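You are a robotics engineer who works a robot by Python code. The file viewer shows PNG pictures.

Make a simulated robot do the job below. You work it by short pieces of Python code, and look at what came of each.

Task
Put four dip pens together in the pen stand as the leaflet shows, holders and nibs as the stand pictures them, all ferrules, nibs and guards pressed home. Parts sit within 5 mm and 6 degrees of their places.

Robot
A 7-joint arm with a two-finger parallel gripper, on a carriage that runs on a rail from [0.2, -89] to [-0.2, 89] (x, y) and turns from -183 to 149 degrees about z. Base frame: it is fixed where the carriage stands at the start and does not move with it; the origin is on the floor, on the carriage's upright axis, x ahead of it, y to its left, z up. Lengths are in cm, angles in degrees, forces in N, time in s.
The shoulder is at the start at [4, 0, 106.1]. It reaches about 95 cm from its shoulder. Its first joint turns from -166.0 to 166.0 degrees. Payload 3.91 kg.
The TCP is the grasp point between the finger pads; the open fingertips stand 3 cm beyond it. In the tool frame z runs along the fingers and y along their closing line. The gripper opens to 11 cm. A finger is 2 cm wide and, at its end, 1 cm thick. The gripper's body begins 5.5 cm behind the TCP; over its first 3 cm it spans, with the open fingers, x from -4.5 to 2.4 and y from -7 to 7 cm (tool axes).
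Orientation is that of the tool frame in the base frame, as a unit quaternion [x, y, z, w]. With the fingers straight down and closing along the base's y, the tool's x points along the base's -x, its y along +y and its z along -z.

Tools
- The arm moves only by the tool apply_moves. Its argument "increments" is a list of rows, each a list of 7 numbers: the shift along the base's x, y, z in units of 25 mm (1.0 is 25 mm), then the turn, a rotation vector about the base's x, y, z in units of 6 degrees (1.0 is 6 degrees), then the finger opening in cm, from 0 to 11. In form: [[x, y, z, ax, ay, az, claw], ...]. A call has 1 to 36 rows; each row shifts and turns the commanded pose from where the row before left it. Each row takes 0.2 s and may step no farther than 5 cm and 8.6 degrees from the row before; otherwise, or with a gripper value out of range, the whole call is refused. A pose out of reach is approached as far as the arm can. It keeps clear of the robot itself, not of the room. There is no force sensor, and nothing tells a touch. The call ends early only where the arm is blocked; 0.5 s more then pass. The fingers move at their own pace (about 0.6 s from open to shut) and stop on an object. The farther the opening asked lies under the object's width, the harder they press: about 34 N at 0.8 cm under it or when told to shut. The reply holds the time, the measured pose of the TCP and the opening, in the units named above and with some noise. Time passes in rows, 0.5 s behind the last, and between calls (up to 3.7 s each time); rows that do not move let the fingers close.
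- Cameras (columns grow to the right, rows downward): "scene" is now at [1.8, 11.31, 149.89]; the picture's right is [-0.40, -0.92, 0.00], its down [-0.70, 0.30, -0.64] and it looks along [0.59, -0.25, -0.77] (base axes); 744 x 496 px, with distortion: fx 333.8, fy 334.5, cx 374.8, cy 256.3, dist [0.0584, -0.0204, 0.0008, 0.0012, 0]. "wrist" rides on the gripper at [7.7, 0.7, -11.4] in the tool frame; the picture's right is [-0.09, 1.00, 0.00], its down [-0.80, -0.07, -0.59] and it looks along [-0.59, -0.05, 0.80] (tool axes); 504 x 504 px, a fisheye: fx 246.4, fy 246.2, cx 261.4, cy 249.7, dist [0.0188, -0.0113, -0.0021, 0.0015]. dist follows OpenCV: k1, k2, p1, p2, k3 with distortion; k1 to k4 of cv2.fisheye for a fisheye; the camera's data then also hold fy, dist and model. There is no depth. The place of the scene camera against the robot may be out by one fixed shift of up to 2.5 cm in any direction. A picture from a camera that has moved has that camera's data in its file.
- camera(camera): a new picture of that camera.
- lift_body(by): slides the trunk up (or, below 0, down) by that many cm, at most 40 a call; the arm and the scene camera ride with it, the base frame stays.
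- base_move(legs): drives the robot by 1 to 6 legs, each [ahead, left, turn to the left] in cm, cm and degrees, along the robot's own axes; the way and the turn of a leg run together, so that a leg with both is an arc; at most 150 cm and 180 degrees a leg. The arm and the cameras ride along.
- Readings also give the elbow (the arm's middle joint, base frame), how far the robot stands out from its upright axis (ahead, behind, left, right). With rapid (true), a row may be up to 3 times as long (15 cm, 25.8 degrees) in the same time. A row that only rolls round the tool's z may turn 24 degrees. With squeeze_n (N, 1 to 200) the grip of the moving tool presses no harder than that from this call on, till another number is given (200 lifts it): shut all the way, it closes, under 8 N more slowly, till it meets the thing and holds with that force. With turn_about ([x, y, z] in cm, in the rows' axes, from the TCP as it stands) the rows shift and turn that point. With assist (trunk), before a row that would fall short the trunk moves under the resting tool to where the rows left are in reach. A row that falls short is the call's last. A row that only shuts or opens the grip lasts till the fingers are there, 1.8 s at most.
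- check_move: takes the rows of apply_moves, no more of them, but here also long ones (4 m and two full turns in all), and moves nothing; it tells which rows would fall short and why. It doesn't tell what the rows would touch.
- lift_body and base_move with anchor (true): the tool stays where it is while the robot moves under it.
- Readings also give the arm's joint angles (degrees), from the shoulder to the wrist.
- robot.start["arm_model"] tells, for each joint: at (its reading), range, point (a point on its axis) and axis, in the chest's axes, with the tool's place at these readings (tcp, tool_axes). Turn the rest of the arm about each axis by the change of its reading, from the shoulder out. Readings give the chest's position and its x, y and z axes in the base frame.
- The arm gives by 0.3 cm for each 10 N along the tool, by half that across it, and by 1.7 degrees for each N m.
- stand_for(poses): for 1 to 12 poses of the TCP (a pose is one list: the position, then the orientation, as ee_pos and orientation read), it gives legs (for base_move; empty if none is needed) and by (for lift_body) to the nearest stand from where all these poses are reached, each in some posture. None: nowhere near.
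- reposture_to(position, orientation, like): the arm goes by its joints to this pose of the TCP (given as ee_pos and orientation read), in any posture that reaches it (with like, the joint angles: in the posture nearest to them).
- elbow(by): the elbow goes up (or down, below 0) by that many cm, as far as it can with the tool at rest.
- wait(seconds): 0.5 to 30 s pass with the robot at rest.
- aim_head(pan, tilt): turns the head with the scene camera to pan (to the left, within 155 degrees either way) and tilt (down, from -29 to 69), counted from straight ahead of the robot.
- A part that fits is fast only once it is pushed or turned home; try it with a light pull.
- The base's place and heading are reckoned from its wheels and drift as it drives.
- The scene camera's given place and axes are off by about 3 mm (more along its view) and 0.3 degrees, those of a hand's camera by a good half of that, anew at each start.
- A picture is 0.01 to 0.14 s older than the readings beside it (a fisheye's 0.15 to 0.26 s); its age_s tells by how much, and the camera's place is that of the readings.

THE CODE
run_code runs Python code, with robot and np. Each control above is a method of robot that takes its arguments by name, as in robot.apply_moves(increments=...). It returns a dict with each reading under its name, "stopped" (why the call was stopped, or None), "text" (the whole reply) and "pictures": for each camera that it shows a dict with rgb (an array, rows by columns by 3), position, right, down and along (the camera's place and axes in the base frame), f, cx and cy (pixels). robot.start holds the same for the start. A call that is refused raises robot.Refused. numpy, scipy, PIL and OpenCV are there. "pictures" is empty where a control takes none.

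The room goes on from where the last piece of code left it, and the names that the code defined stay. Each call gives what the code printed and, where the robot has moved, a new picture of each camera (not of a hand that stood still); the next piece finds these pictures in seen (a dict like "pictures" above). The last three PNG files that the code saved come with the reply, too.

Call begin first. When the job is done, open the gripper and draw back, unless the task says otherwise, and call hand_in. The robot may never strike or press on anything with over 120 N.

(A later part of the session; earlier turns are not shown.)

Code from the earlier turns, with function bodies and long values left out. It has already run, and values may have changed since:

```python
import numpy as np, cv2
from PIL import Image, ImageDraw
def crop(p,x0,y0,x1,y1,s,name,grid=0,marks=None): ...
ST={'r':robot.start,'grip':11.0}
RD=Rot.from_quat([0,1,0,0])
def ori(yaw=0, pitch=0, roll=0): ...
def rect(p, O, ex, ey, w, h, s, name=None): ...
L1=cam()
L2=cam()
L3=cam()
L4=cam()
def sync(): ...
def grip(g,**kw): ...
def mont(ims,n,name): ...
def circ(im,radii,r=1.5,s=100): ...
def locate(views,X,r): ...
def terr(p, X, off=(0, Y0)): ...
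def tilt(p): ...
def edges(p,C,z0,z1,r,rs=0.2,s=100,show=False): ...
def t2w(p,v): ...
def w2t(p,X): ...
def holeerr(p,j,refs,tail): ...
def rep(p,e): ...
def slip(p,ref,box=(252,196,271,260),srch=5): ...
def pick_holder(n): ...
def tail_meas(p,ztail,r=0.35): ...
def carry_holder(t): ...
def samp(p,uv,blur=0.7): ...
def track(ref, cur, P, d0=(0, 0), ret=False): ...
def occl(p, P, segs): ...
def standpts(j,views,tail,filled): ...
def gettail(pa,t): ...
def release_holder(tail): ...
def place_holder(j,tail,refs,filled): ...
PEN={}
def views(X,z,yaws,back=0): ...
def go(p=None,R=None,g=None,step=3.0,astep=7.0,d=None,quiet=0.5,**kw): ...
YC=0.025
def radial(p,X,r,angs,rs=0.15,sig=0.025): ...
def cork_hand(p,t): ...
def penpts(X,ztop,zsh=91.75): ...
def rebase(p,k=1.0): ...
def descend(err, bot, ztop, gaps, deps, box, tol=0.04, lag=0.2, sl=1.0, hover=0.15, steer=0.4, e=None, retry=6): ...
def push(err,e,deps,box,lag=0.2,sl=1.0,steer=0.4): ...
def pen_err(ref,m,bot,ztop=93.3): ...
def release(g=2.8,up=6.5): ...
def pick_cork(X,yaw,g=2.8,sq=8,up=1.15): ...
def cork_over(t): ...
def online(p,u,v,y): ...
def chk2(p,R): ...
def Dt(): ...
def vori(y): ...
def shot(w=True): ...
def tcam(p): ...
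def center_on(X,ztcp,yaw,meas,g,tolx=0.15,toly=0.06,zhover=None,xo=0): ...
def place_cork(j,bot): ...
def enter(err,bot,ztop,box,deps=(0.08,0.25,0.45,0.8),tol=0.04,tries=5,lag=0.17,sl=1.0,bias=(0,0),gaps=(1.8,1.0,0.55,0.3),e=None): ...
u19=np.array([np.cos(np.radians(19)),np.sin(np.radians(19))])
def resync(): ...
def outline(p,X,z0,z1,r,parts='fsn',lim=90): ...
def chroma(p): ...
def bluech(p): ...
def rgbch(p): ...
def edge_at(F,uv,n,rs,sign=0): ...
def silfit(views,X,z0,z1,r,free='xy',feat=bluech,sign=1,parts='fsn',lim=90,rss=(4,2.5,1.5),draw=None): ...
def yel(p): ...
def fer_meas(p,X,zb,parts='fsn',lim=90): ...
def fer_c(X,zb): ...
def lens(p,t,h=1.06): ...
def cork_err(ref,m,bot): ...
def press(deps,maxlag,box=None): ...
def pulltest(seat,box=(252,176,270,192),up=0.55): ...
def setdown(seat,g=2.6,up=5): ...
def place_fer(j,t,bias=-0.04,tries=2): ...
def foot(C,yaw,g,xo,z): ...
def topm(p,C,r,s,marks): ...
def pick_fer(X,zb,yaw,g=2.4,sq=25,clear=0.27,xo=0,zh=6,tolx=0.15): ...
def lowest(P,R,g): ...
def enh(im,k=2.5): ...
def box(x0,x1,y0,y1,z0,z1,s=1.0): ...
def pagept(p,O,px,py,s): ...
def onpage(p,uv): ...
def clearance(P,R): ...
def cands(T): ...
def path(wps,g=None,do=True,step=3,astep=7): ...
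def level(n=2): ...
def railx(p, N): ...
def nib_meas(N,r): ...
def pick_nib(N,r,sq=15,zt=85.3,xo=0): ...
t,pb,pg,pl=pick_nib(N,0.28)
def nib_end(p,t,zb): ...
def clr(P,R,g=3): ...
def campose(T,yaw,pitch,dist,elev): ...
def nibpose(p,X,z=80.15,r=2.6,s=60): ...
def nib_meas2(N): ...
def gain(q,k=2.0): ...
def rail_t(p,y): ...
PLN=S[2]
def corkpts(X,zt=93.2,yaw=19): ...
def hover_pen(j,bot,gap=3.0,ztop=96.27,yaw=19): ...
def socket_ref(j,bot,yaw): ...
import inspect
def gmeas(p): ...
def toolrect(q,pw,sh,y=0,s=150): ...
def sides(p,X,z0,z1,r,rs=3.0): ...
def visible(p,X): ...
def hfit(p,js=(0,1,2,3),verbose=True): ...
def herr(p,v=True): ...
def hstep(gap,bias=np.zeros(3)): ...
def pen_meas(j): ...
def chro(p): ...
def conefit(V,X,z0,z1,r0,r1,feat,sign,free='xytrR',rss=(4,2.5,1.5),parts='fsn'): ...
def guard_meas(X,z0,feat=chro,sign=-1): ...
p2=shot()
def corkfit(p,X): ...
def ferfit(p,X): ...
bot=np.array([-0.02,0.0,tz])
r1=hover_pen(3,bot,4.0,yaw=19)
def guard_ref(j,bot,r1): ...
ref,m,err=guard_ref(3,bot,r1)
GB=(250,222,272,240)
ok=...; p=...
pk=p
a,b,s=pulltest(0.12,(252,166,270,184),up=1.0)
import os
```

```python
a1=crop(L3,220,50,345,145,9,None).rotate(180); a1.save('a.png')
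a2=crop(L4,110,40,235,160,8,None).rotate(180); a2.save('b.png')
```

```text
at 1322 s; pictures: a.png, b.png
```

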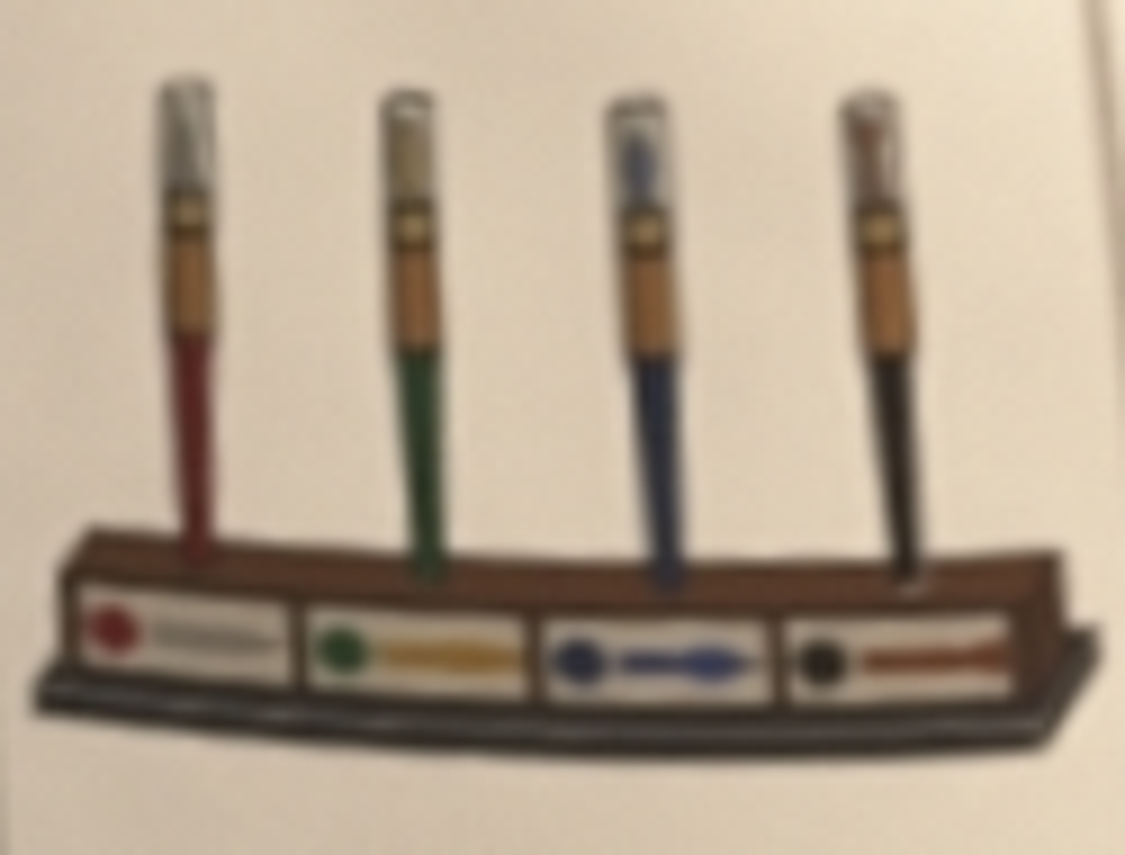

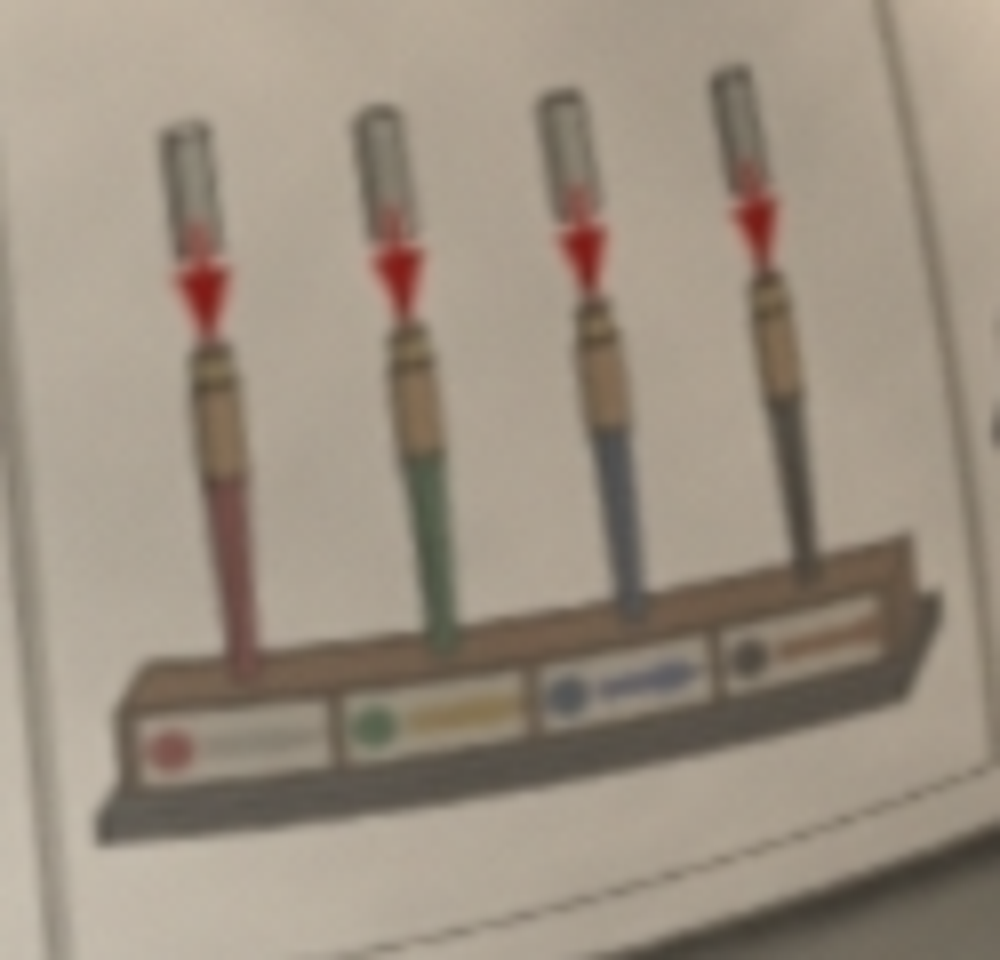

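```python
ims=[]
for q in (pk,a):
    Cb=t2w(q,bot); Cb2=m+track(ref,q,corkpts(m)); print(Cb.round(3),Cb2.round(3))
    f_=u19 if 'u19' in globals() else None; l_=np.array([-u19[1],u19[0],0])
    im=rect(q,Cb-1.3*u19-1.3*l_,l_,u19,2.6,2.6,200).astype(float); im=np.clip((im-150)*3+150,0,255).astype(np.uint8)
    ims.append(circ(im,[0.58,0.75],1.3,200))
mont(ims,2,'a.png')
```

```text
[55.84  -6.036 96.183] [55.861 -6.03  96.27 ]
Traceback (most recent call last):
  File "code160", line 5, in <module>
    im=rect(q,Cb-1.3*u19-1.3*l_,l_,u19,2.6,2.6,200).astype(float); im=np.clip((im-150)*3+150,0,255).astype(np.uint8)
              ~~^~~~~~~~
ValueError: operands could not be broadcast together with shapes (3,) (2,)
at 1322 s; pictures: none, as the robot has not moved
```

```python
f3=np.r_[u19[:2],0]; l3=np.array([-f3[1],f3[0],0]); ims=[]
for q in (pk,a,b):
    Cb=t2w(q,bot)
    im=rect(q,Cb-1.1*f3-1.1*l3,l3,f3,2.2,2.2,200).astype(float); im=np.clip((im-150)*3+140,0,255).astype(np.uint8)
    ims.append(circ(im,[0.58,0.75],1.1,200))
mont(ims,3,'a.png')
```

```text
at 1322 s; pictures: a.png
```

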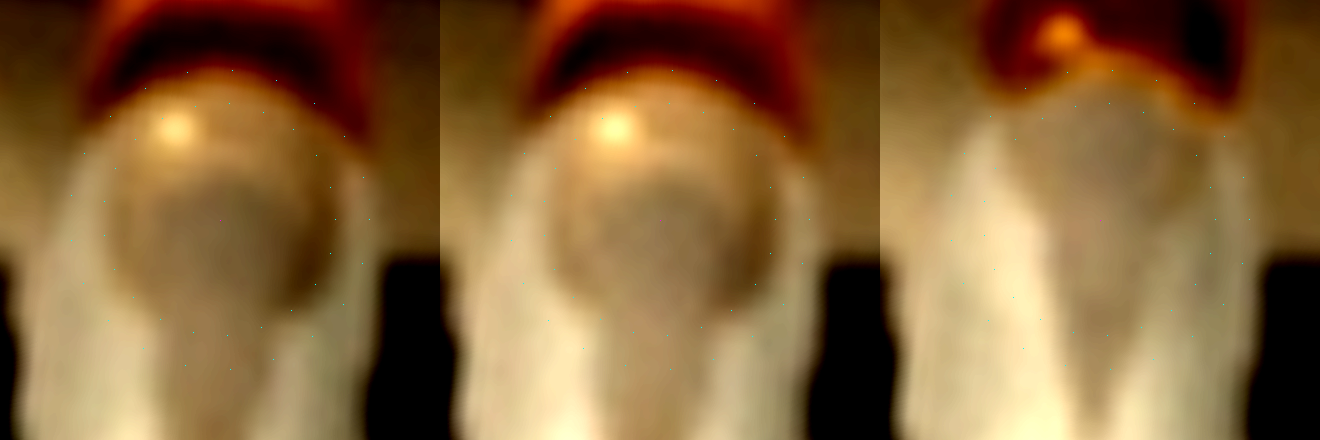

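```python
p,ok=enter(err,bot,96.27,GB,deps=(0.08,0.2,0.32,0.45,0.6),tries=1,sl=99,e=err(b)+0.06*f3,bias=0.06*f3[:2],gaps=(0.6,0.3),lag=0.16,tol=0.03)
print(ok)
Image.fromarray(np.hstack([np.array(crop(q,241,160,281,250,8,None)) for q in (pk,p)])).save('a.png')
```

```text
gap 0.69 cmd [55.92 -5.94] err [-0.089 -0.027]
gap 0.28 cmd [55.87 -5.95] err [-0.02  -0.041]
gap 0.14 cmd [55.86 -5.97] err [0.043 0.049]
gap 0.18 cmd [55.88 -5.95] err [0.033 0.032]
gap 0.08 cmd [55.87 -5.95] err [-0.027 -0.044]
gap 0.27 cmd [55.88 -5.96] err [-0.015 -0.048]
gap 0.16 cmd [55.88 -5.96] err [0.034 0.048]
gap 0.25 cmd [55.88 -5.96] err [0.013 0.039]
dep 0.08 real -0.03 lag 0.11 err [-0.007 -0.043] slip (0.0, 0.8, 0.99) xy [0.01 0.1 ] w 1.45
dep 0.20 real 0.17 lag 0.03 err [0.031 0.039] slip (-0.2, 1.2, 0.98) xy [ 0.03 -0.13] w 1.45
dep 0.32 real 0.10 lag 0.22 err [0.066 0.034] slip (-0.2, 1.6, 0.98) xy [-0.12 -0.13] w 1.45
contact
False
at 1333 s; pictures: scene, wrist, a.png
```

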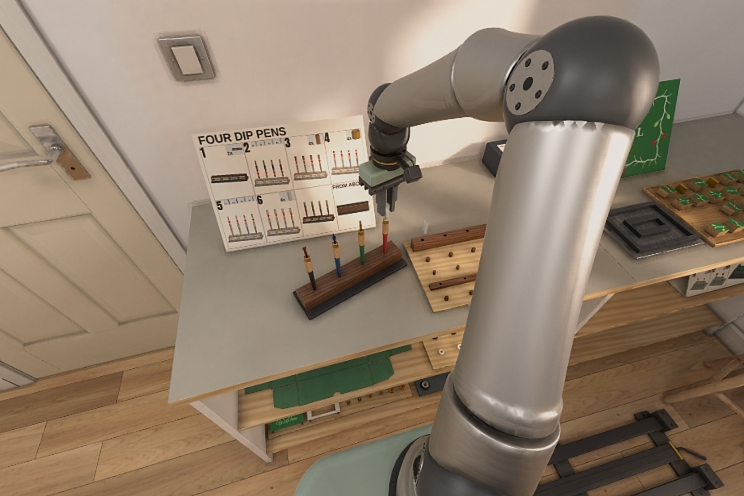

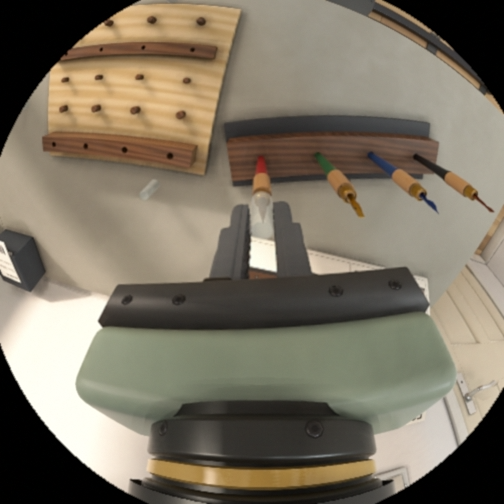

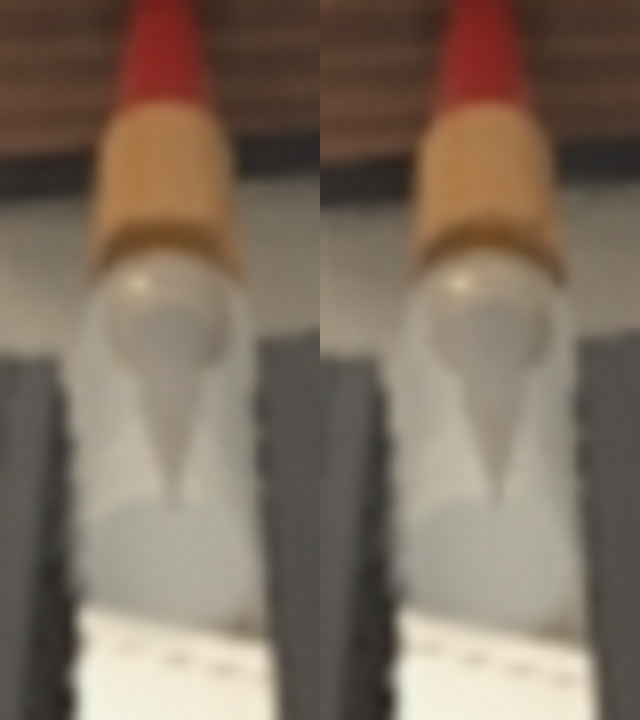

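```python
def fl(e): return np.array([e@f3,e@l3])
def tryin(err,offs,rim=0.12,nit=5,tol=0.03,log=None):
    z0,o=ST['z0'],ST['o']; aims=[]
    for of in offs:
        bias=of[0]*f3+of[1]*l3
        go([ST['cp'][0],ST['cp'][1],z0-o-rim+0.3],step=0.6,quiet=1.5); p=shot(); e=err(p); aims.append(ST['cp'][:2]+e[:2])
        for k in range(nit):
            c=np.mean(aims[-4:],axis=0)+bias[:2]+(0.3*(e+bias)[:2] if k else 0)
            go([c[0],c[1],z0-o-rim+0.1+0.12*((k+1)%2)*(k<nit-1)],step=0.6); p=shot(); e=err(p); aims.append(ST['cp'][:2]+e[:2])
            if np.hypot(*(e+bias)[:2])<tol: break
        pre=-fl(e); ok=True
        for dep in (rim+0.08,rim+0.22,rim+0.36):
            go([ST['cp'][0],ST['cp'][1],z0-o-dep],step=0.6,quiet=1.5); p=shot(); l=p['pt'][2]-ST['cp'][2]-o
            if l>0.17: ok=False; break
        print('aim',of,'before',pre.round(3),'landed',(-fl(err(p))).round(3),'dep %.2f real %.2f'%(dep,dep-l),'IN' if ok else 'rim')
        if ok: return p,True
    return p,False
p,ok=tryin(err,[(0.07,0.0),(0.1,0.0)])
Image.fromarray(np.hstack([np.array(crop(q,241,160,281,250,8,None)) for q in (pk,p)])).save('a.png')
```

```text
aim (0.07, 0.0) before [0.059 0.049] landed [0.079 0.034] dep 0.48 real 0.42 IN
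at 1341 s; pictures: scene, wrist, a.png
```

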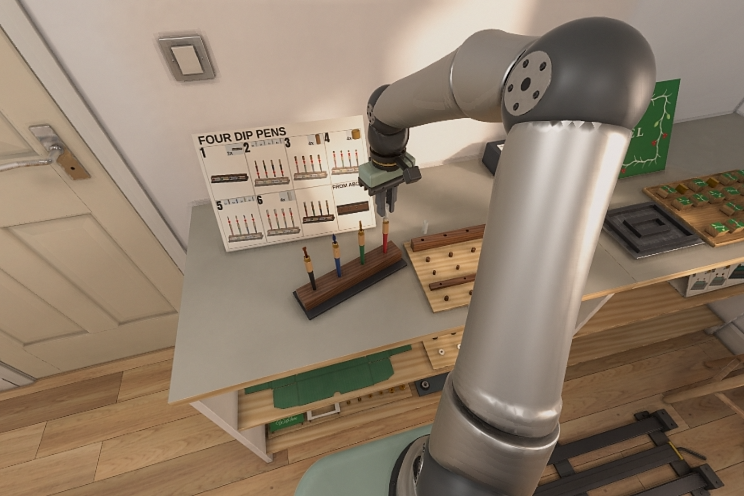

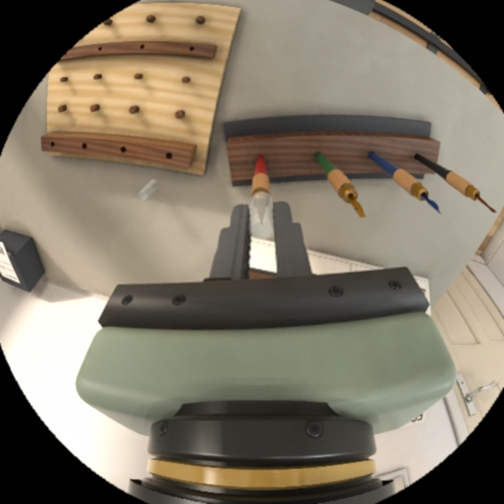

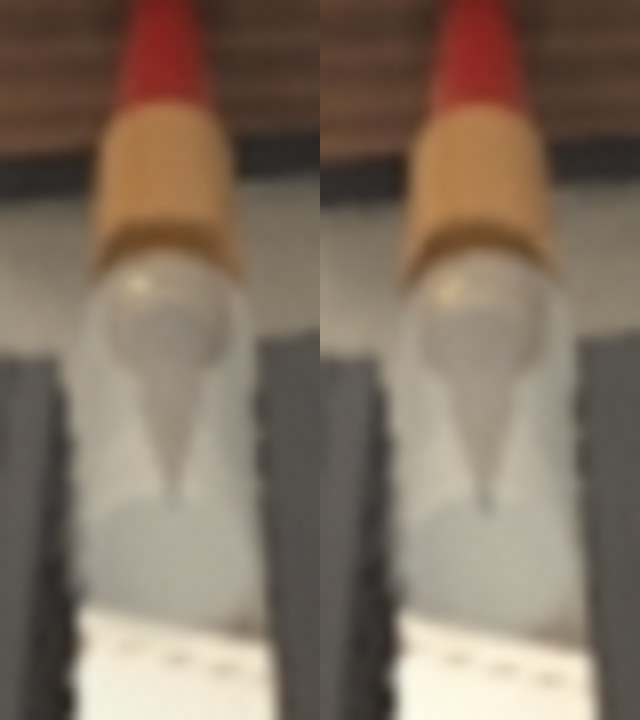

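```python
P=press((0.62,0.78),0.2)
if P[-1]['pt'][2]-ST['cp'][2]-ST['o']<0.2:
    grip(0,squeeze_n=22)
    P+=press((0.93,1.08,1.23,1.38,1.53,1.66,1.78),0.46)
Image.fromarray(np.hstack([np.array(crop(q,241,160,281,250,8,None)) for q in (P[0],P[len(P)//2],P[-1])])).save('a.png')
```

```text
dep 0.62 real 0.50 lag 0.12 xy [ 0.01 -0.03] [-0.01  0.32] w 1.45
dep 0.78 real 0.76 lag 0.02 xy [0.02 0.08] [-0.06  0.36] w 1.45
dep 0.93 real 0.92 lag 0.01 xy [0.05 0.03] [0.   0.38] w 1.43
dep 1.08 real 1.09 lag -0.01 xy [-0.11 -0.  ] [-0.07  0.32] w 1.43
dep 1.23 real 1.10 lag 0.13 xy [0.02 0.01] [-0.04  0.36] w 1.43
dep 1.38 real 1.28 lag 0.10 xy [-0.02 -0.  ] [-0.02  0.46] w 1.43
dep 1.53 real 1.30 lag 0.23 xy [ 0. -0.] [-0.    0.47] w 1.43
dep 1.66 real 1.30 lag 0.36 xy [ 0.02 -0.  ] [-0.    0.46] w 1.43
dep 1.78 real 1.31 lag 0.47 xy [0.03 0.01] [-0.01  0.45] w 1.43
at 1350 s; pictures: scene, wrist, a.png
```

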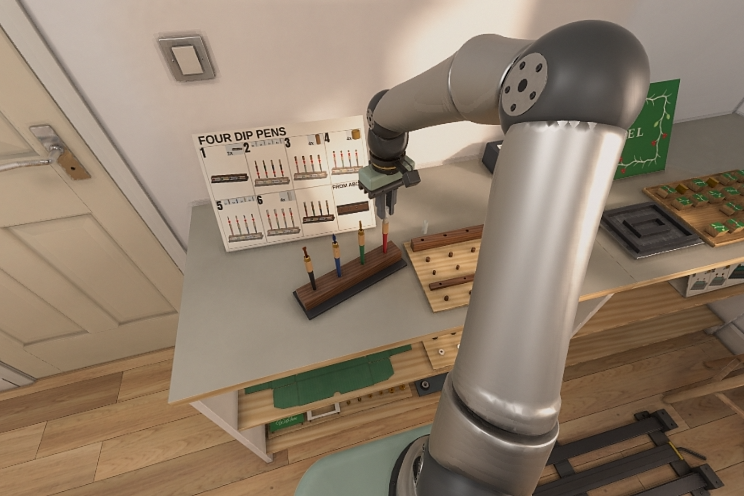

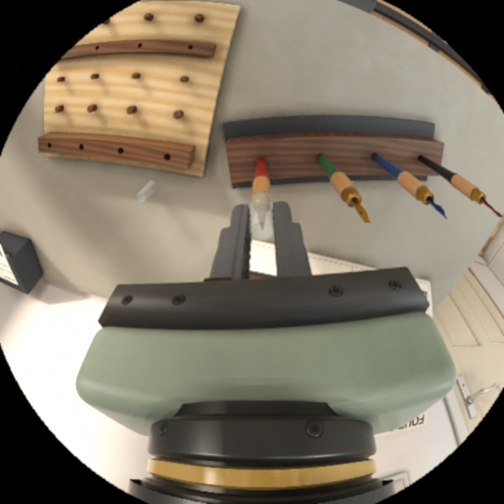

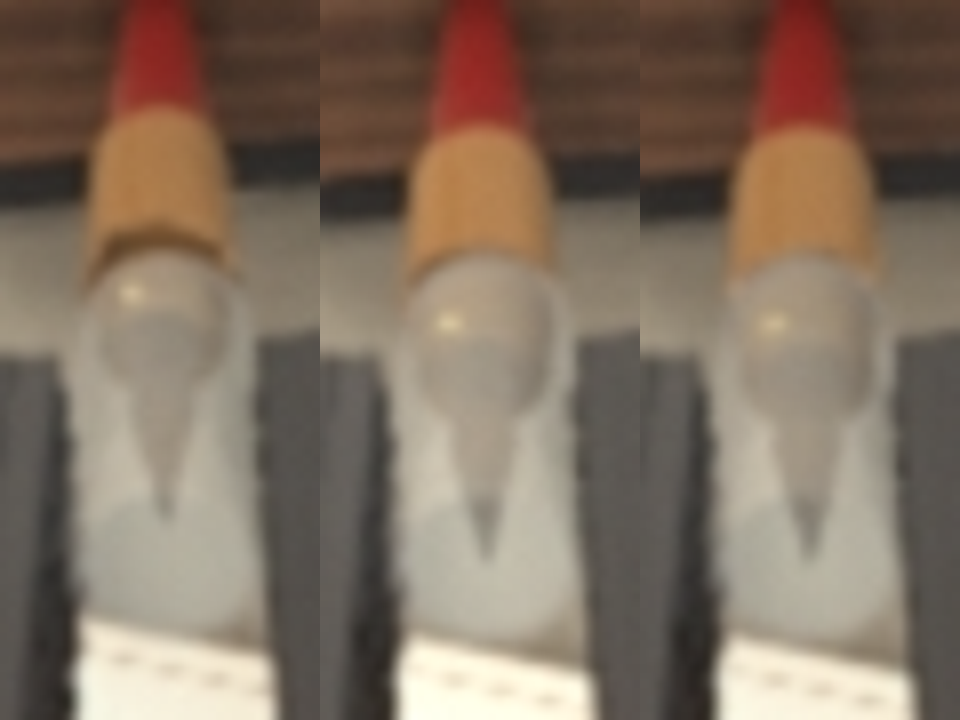

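```python
a,b,s=pulltest(1.29,(252,168,270,186),up=1.1)
Image.fromarray(np.hstack([np.array(crop(q,241,150,281,250,6,None)) for q in (a,b)])).save('b.png')
if abs(s[1])<1.2:
    p=setdown(1.29,3.2,7.0)
    Image.fromarray(np.array(crop(p,221,110,341,230,6,None))).save('a.png')
```

```text
pull: rose 1.1 shift of holder in picture (0.0, 0.0, 0.98)
down, lag 0.22
at 1358 s; pictures: scene, wrist, b.png, a.png
```

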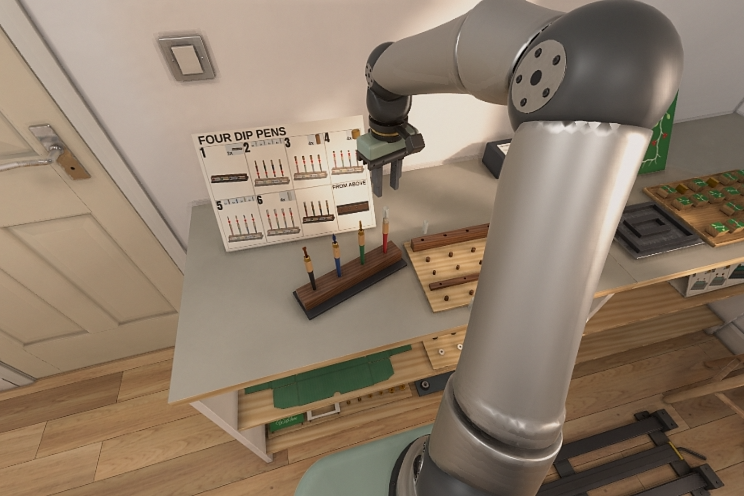

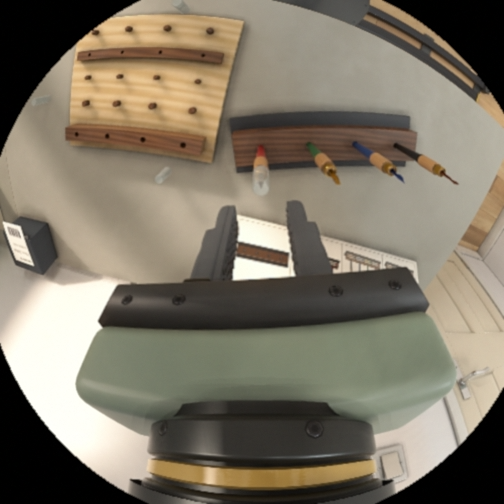

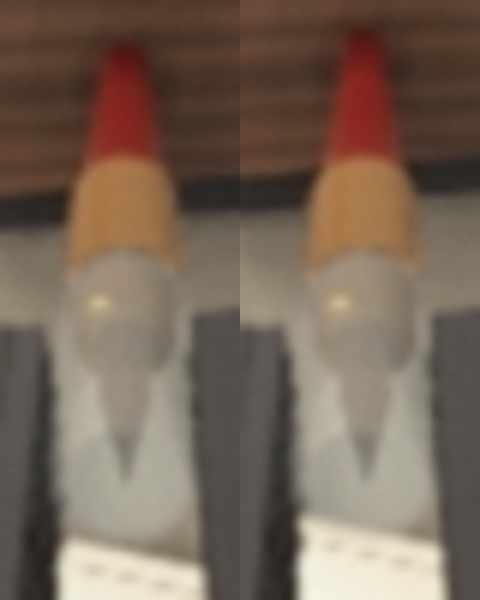

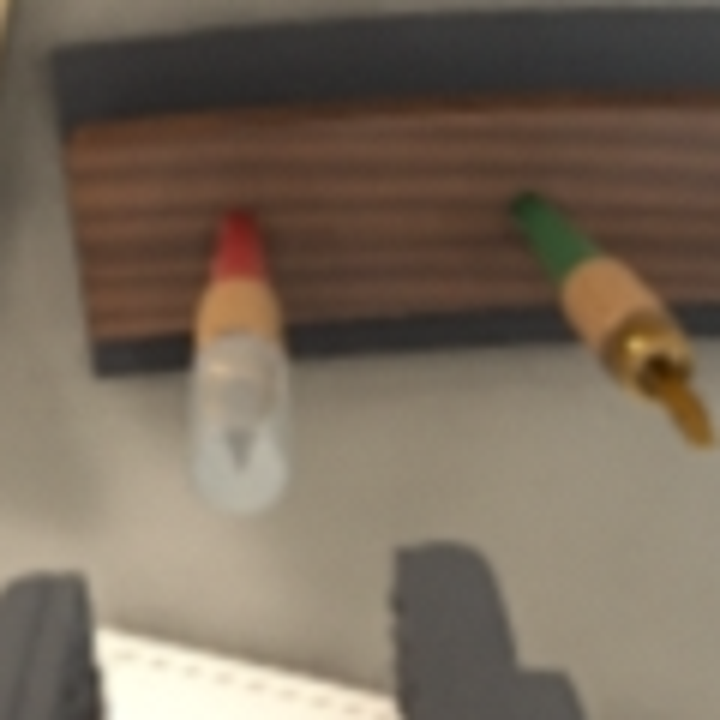

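```python
G1=np.array([36.65,-22.0,80.0]); go([46,-18,106.5],ori(19),g=3.2); go([37.6,-22,96])
V=views(G1,89.2,(60,-30,10),back=1.0)
x,e=conefit(V,G1,80.0,84.3,0.76,0.685,chro,-1,free='xy',rss=(6,4,2.5,1.5)); print(x.round(3),e)
for q in V: print(conefit([q],x,*x[2:],chro,-1,free='xy')[0][:2].round(3))
mont([np.array(crop(q,231,160,291,240,6,None,marks=outline(q,x,80,84.3,0.73)[0][::2])) for q in V],3,'a.png')
```

```text
[ 36.704 -22.015  80.     84.3     0.76    0.685] 0.39222056408856226
[ 36.651 -22.007]
[ 36.72 -22.  ]
[ 36.765 -22.037]
at 1368 s; pictures: scene, wrist, a.png
```

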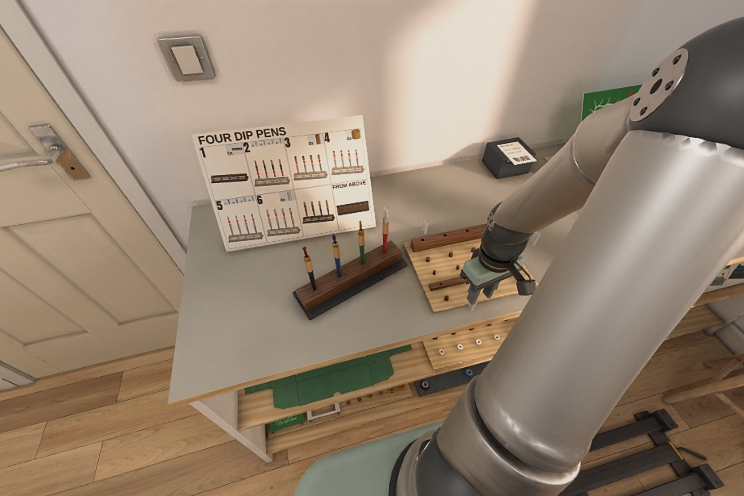

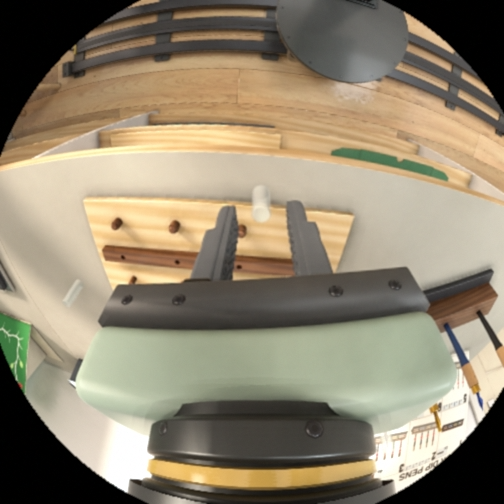

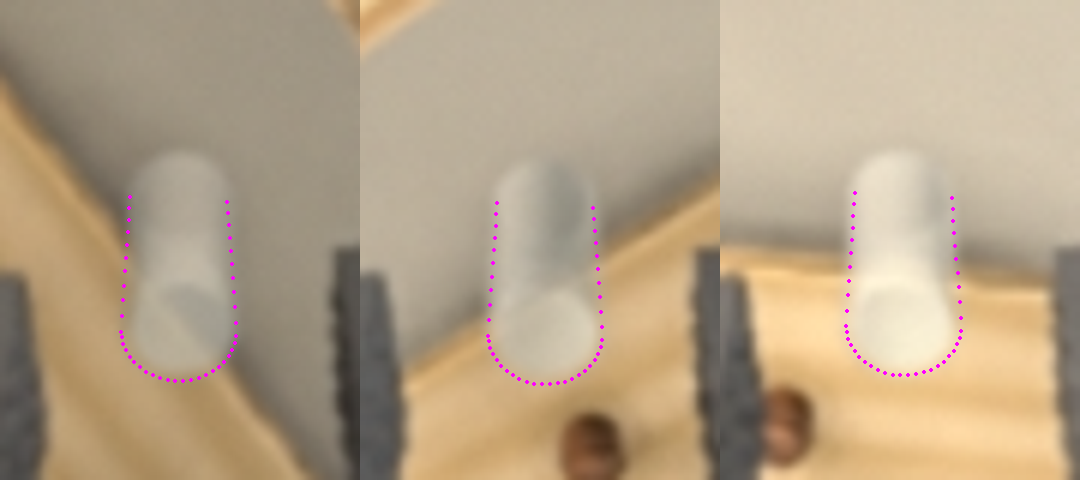

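```python
def take_guard(Gp,yaw,feat=chro,sign=-1):
    go(np.r_[Gp[:2],Gp[2]+9.2],ori(yaw),g=3.2); level()
    pb,t=center_on(Gp,Gp[2]+5.22,yaw,guard_meas(Gp,Gp[2],feat,sign),3.2,zhover=Gp[2]+7.7,toly=0.05,xo=0,tolx=0.12)
    assert abs(t[1]-YC)<0.12 and abs(t[0])<0.25
    grip(0,squeeze_n=10); p0=shot(); print('width',ST['r']['gripper_width']); tz=(t[2]+Gp[2]-p0['pt'][2])/2
    go(d=[0,0,1.5],step=0.5); go([ST['cp'][0],ST['cp'][1],93],step=1.5)
    return pb,p0,t,tz
def inhand(tz):
    out=[];Q=[]
    for P_ in ([49.0,-21.0,92.0],[50.2,-27.0,91.6],[49.0,-33.5,92.0]):
        go(P_,ori(19),step=2.5); q=shot(); tq=tcam(q); Q.append(q)
        out+=[conefit([tq],[0,0],tz,tz+4.3,0.76,0.685,chro,-1,free='xy',rss=(2.5,1.5),parts='fn')[0][:2],conefit([tq],[0,0],tz,tz+1.0,0.76,0.745,chro,-1,free='xy',rss=(2.5,1.5),parts='sn')[0][:2]]
    print(np.round(out,3).tolist(),'tz',round(tz,3),'w',ST['r']['gripper_width']); return np.r_[np.median(out,axis=0),tz],Q
pg1=p2
pb,p0,t,tz=take_guard(np.r_[x[:2],80.0],0)
bot,Q=inhand(tz); print(bot.round(3))
Image.fromarray(np.hstack([np.array(crop(q,241,180,281,250,6,None)) for q in [pg1,p0]+Q])).save('a.png')
```

```text
tilt [0.03 0.15]
   guard [ 36.7   -22.034] 0.4
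   guard [ 36.563 -22.072] 0.46
feature in tool [-0.075  0.121 -5.362] z 85.36 [0.09 0.23]
   guard [ 36.679 -22.006] 0.5
feature in tool [ 0.061  0.099 -5.23 ] z 85.23 [0.07 0.23]
   guard [ 36.583 -21.981] 0.49
feature in tool [ 0.042  0.053 -5.381] z 85.38 [0.09 0.21]
width 1.49
[[0.095, -0.03], [0.074, 0.003], [0.092, -0.0], [-0.132, 0.06], [0.086, -0.016], [0.079, 0.009]] tz -5.379 w 1.49
[ 8.200e-02  2.000e-03 -5.379e+00]
at 1384 s; pictures: scene, wrist, a.png
```

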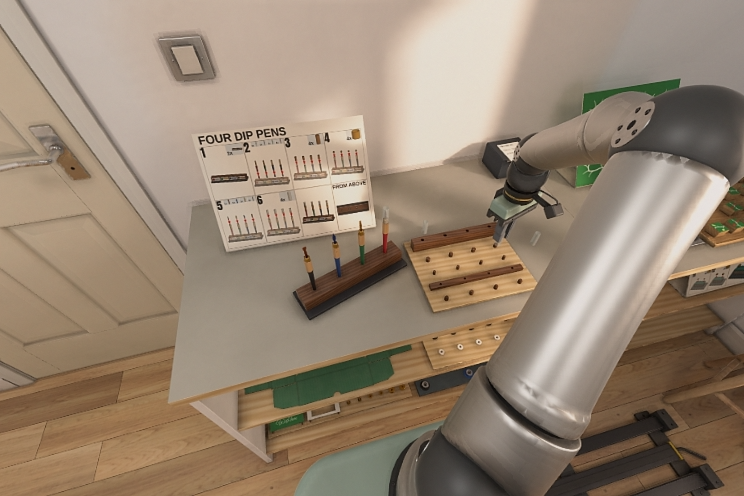

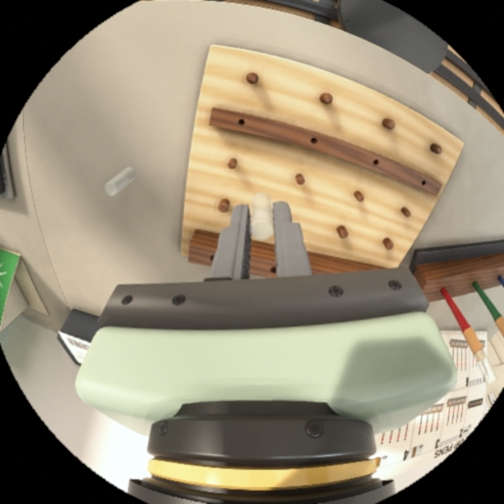

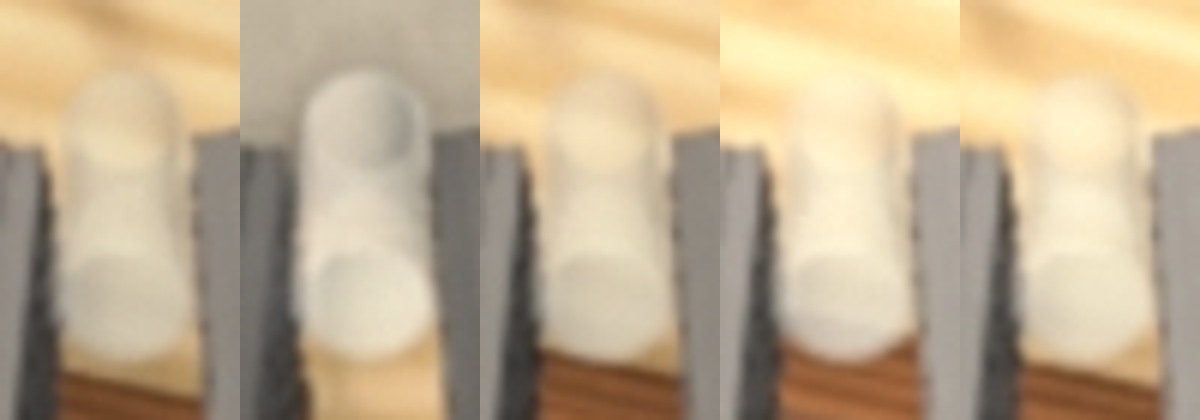

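```python
def guard_on(j,bot,offs):
    global ref,m,err
    go([ST['cp'][0],ST['cp'][1],107.5],step=2.5); go(np.r_[PEN[j][:2],107.5],ori(19),step=2.5); level()
    r1=hover_pen(j,bot,4.0,yaw=19); ref,m,err=guard_ref(j,bot,r1)
    z0=96.27-bot[2]; bias=offs[0][0]*f3+offs[0][1]*l3; aims=[ST['cp'][:2]+err(ref)[:2]]; os_=[0.]
    for gap in (2.9,2.0,1.1,0.6,0.35):
        c=np.mean(aims[-4:],axis=0)+bias[:2]; go([c[0],c[1],z0+gap-np.mean(os_[-4:])],step=1); p=shot(); e=err(p); aims.append(ST['cp'][:2]+e[:2]); os_.append(p['pt'][2]-ST['cp'][2])
        print('gap %.2f'%(p['pt'][2]-z0),'off',(-fl(e)).round(3))
    ST['z0']=z0; ST['o']=np.mean(os_[-4:])
    return tryin(err,offs)
p,ok=guard_on(2,bot,[(0.07,0.02)])
Image.fromarray(np.hstack([np.array(crop(q,241,160,281,250,8,None)) for q in (ref,pk,p)])).save('a.png')
```

```text
tilt [0.45 0.06]
pen [0.08 0.   0.  ] agree [0.005 0.015 0.   ] 0.33 0.27
gap 2.85 off [0.109 0.043]
gap 2.03 off [0.071 0.072]
gap 1.11 off [0.102 0.042]
gap 0.55 off [0.11  0.046]
gap 0.32 off [0.072 0.058]
aim (0.07, 0.02) before [0.051 0.026] landed [0.032 0.015] dep 0.20 real -0.05 rim
at 1404 s; pictures: scene, wrist, a.png
```

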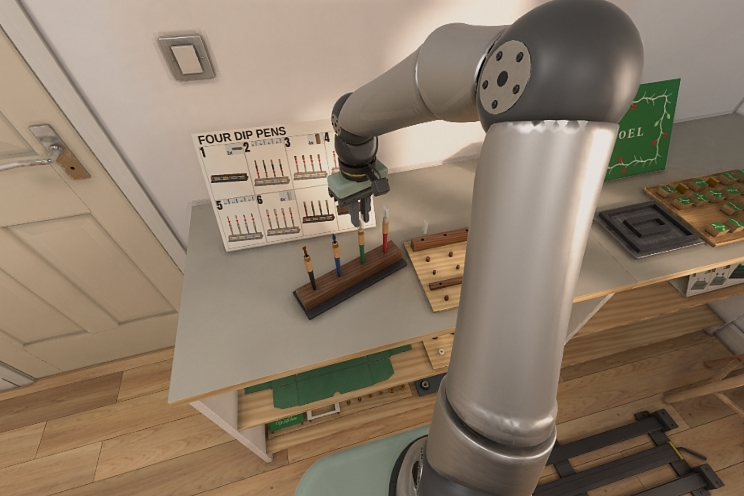

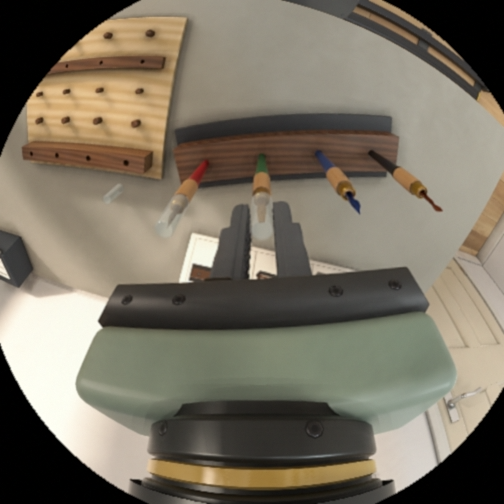

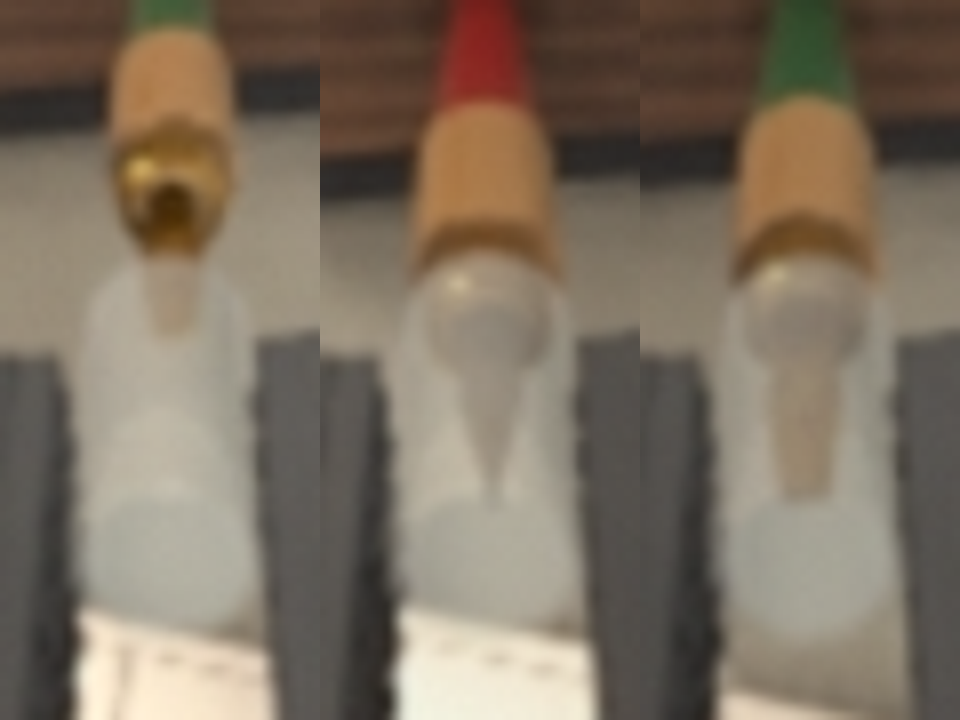

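```python
pk2=p; P=press((0.32,),0.17); print((-fl(err(P[0]))).round(3),slip(P[0],pk2,(252,168,270,186),srch=4),slip(P[0],pk2,(180,140,230,175),srch=4))
ims=[]
for q,bb in ((pk,np.array([-0.02,0,-5.264])),(P[0],bot)):
    Cb=t2w(q,bb); im=rect(q,Cb-1.1*f3-1.1*l3,l3,f3,2.2,2.2,200).astype(float); im=np.clip((im-150)*3+140,0,255).astype(np.uint8); ims.append(circ(im,[0.58,0.75],1.1,200))
mont(ims,2,'a.png')
```

```text
dep 0.32 real -0.03 lag 0.35 xy [ 0.12 -0.  ] [ 0.6  -0.01] w 1.42
[0.04  0.019] (0.0, -0.2, 1.0) (0.0, -0.2, 0.99)
at 1404 s; pictures: scene, wrist, a.png
```

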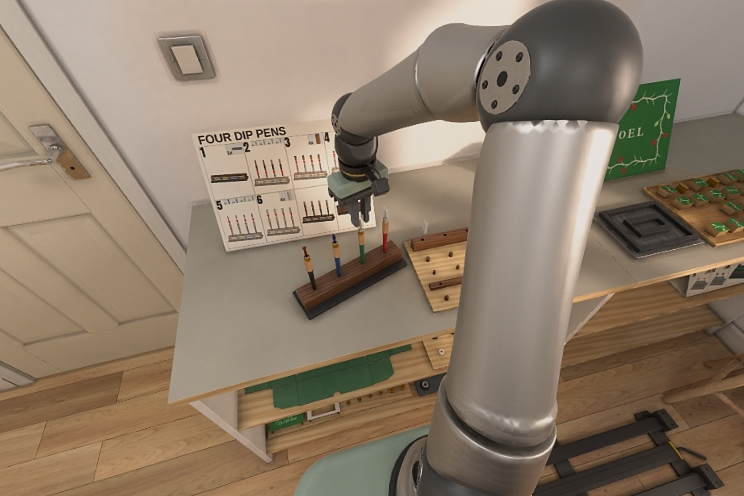

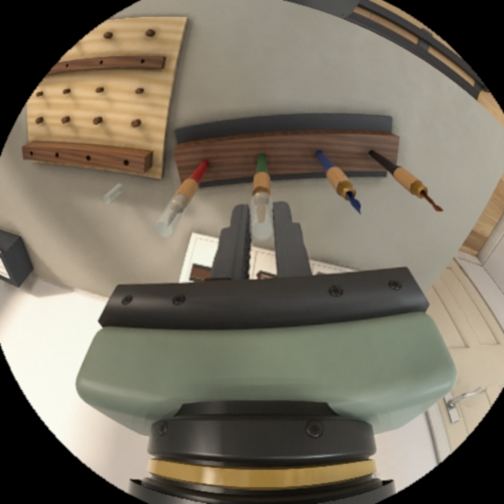

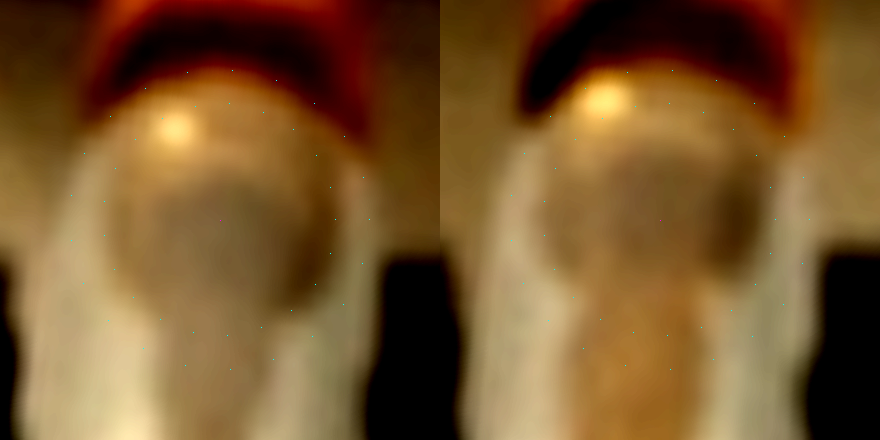

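```python
p,ok=tryin(err,[(-0.045,-0.02)],rim=-0.04)
Cb=t2w(p,bot); im=rect(p,Cb-1.1*f3-1.1*l3,l3,f3,2.2,2.2,200).astype(float); im=np.clip((im-150)*3+140,0,255).astype(np.uint8); mont(ims+[circ(im,[0.58,0.75],1.1,200)],3,'a.png')
```

```text
aim (-0.045, -0.02) before [-0.028 -0.076] landed [-0.008 -0.031] dep 0.32 real 0.14 rim
at 1413 s; pictures: scene, wrist, a.png
```

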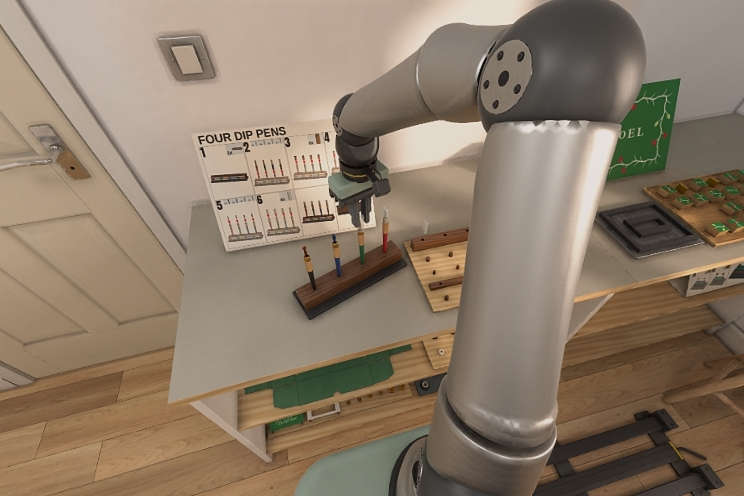

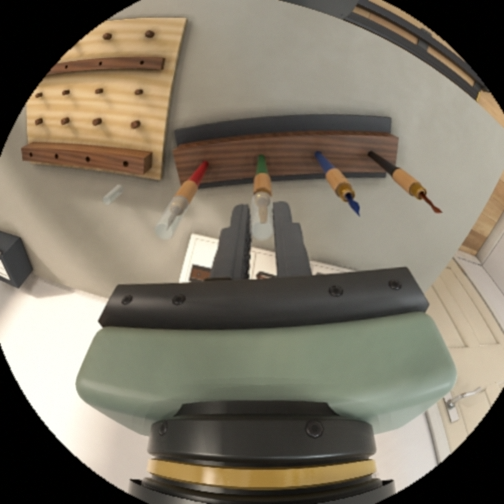

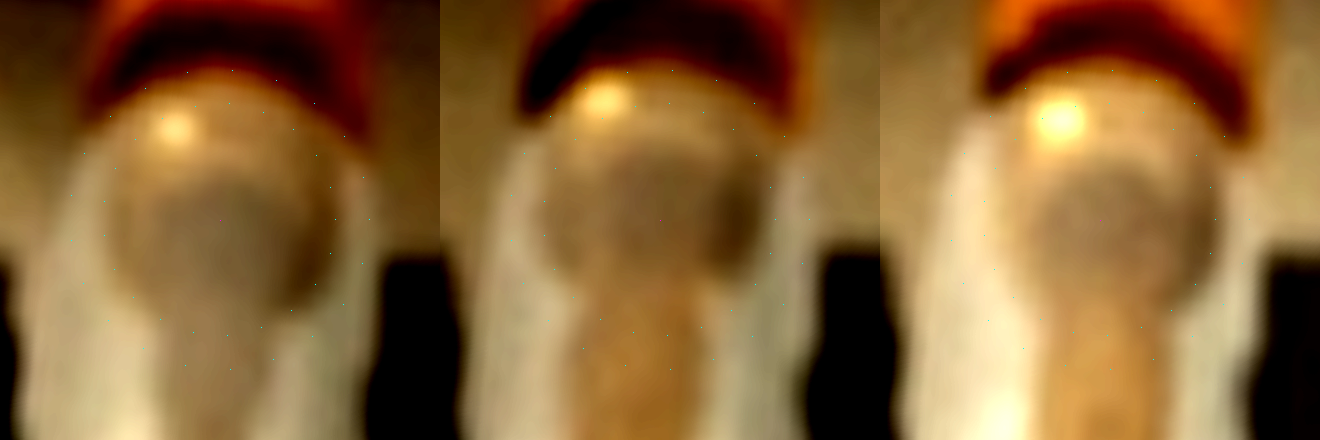

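```python
pk3=p; P=press((0.42,0.55,0.7),0.26); print((-fl(err(P[-1]))).round(3),slip(P[-1],pk3,(252,168,270,186),srch=4))
p=P[-1]; Cb=t2w(p,bot); im=rect(p,Cb-1.1*f3-1.1*l3,l3,f3,2.2,2.2,200).astype(float); im=np.clip((im-150)*3+140,0,255).astype(np.uint8); mont(ims+[circ(im,[0.58,0.75],1.1,200)],3,'a.png')
```

```text
dep 0.42 real 0.14 lag 0.28 xy [-0.01 -0.  ] [0.62 0.24] w 1.42
[-0.001 -0.053] (0.2, 0.0, 1.0)
at 1414 s; pictures: scene, wrist, a.png
```

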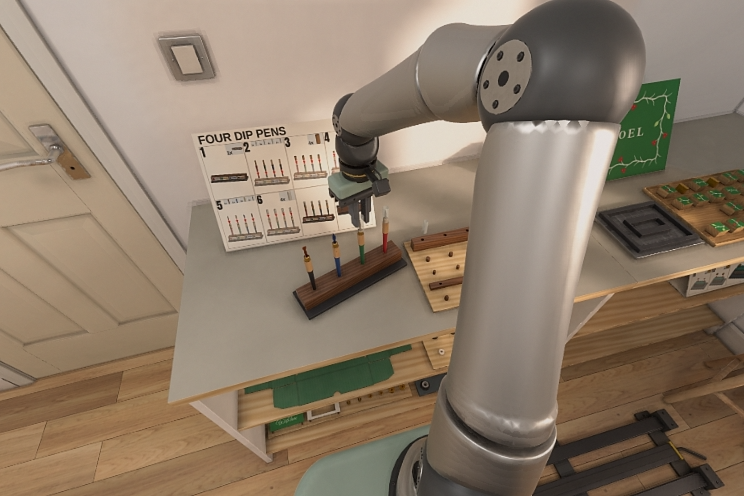

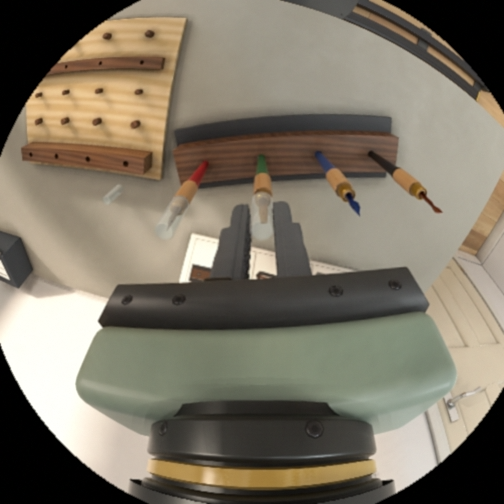

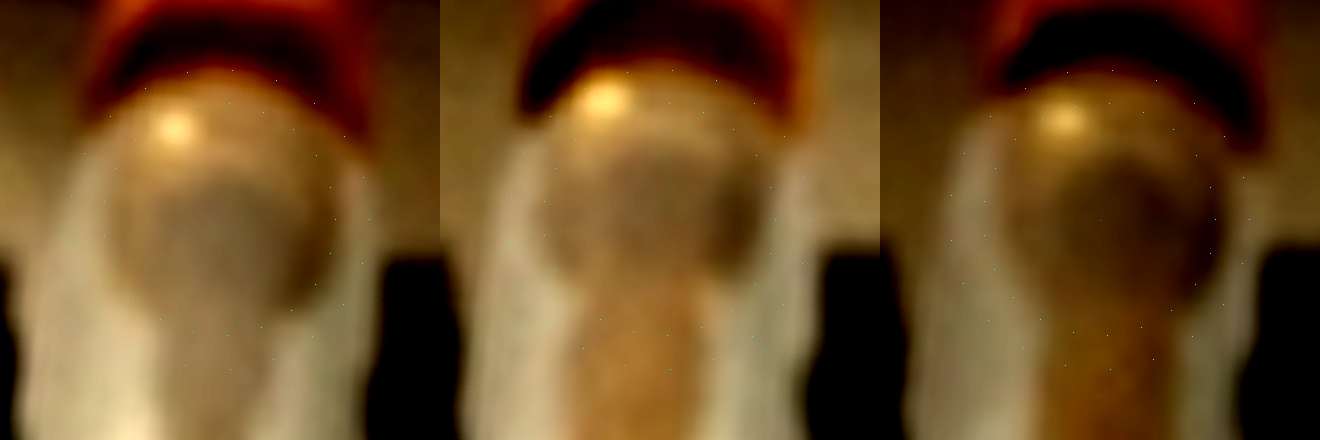

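```python
p,ok=tryin(err,[(-0.015,-0.005),(-0.03,0.0)],rim=0.08,nit=9,tol=0.025)
Cb=t2w(p,bot); im=rect(p,Cb-1.1*f3-1.1*l3,l3,f3,2.2,2.2,200).astype(float); im=np.clip((im-150)*3+140,0,255).astype(np.uint8); mont(ims+[circ(im,[0.58,0.75],1.1,200)],3,'a.png')
```

```text
aim (-0.015, -0.005) before [-0.017 -0.027] landed [-0.123  0.023] dep 0.30 real 0.12 rim
aim (-0.03, 0.0) before [-0.104  0.01 ] landed [-0.147  0.03 ] dep 0.44 real 0.19 rim
at 1431 s; pictures: scene, wrist, a.png
```

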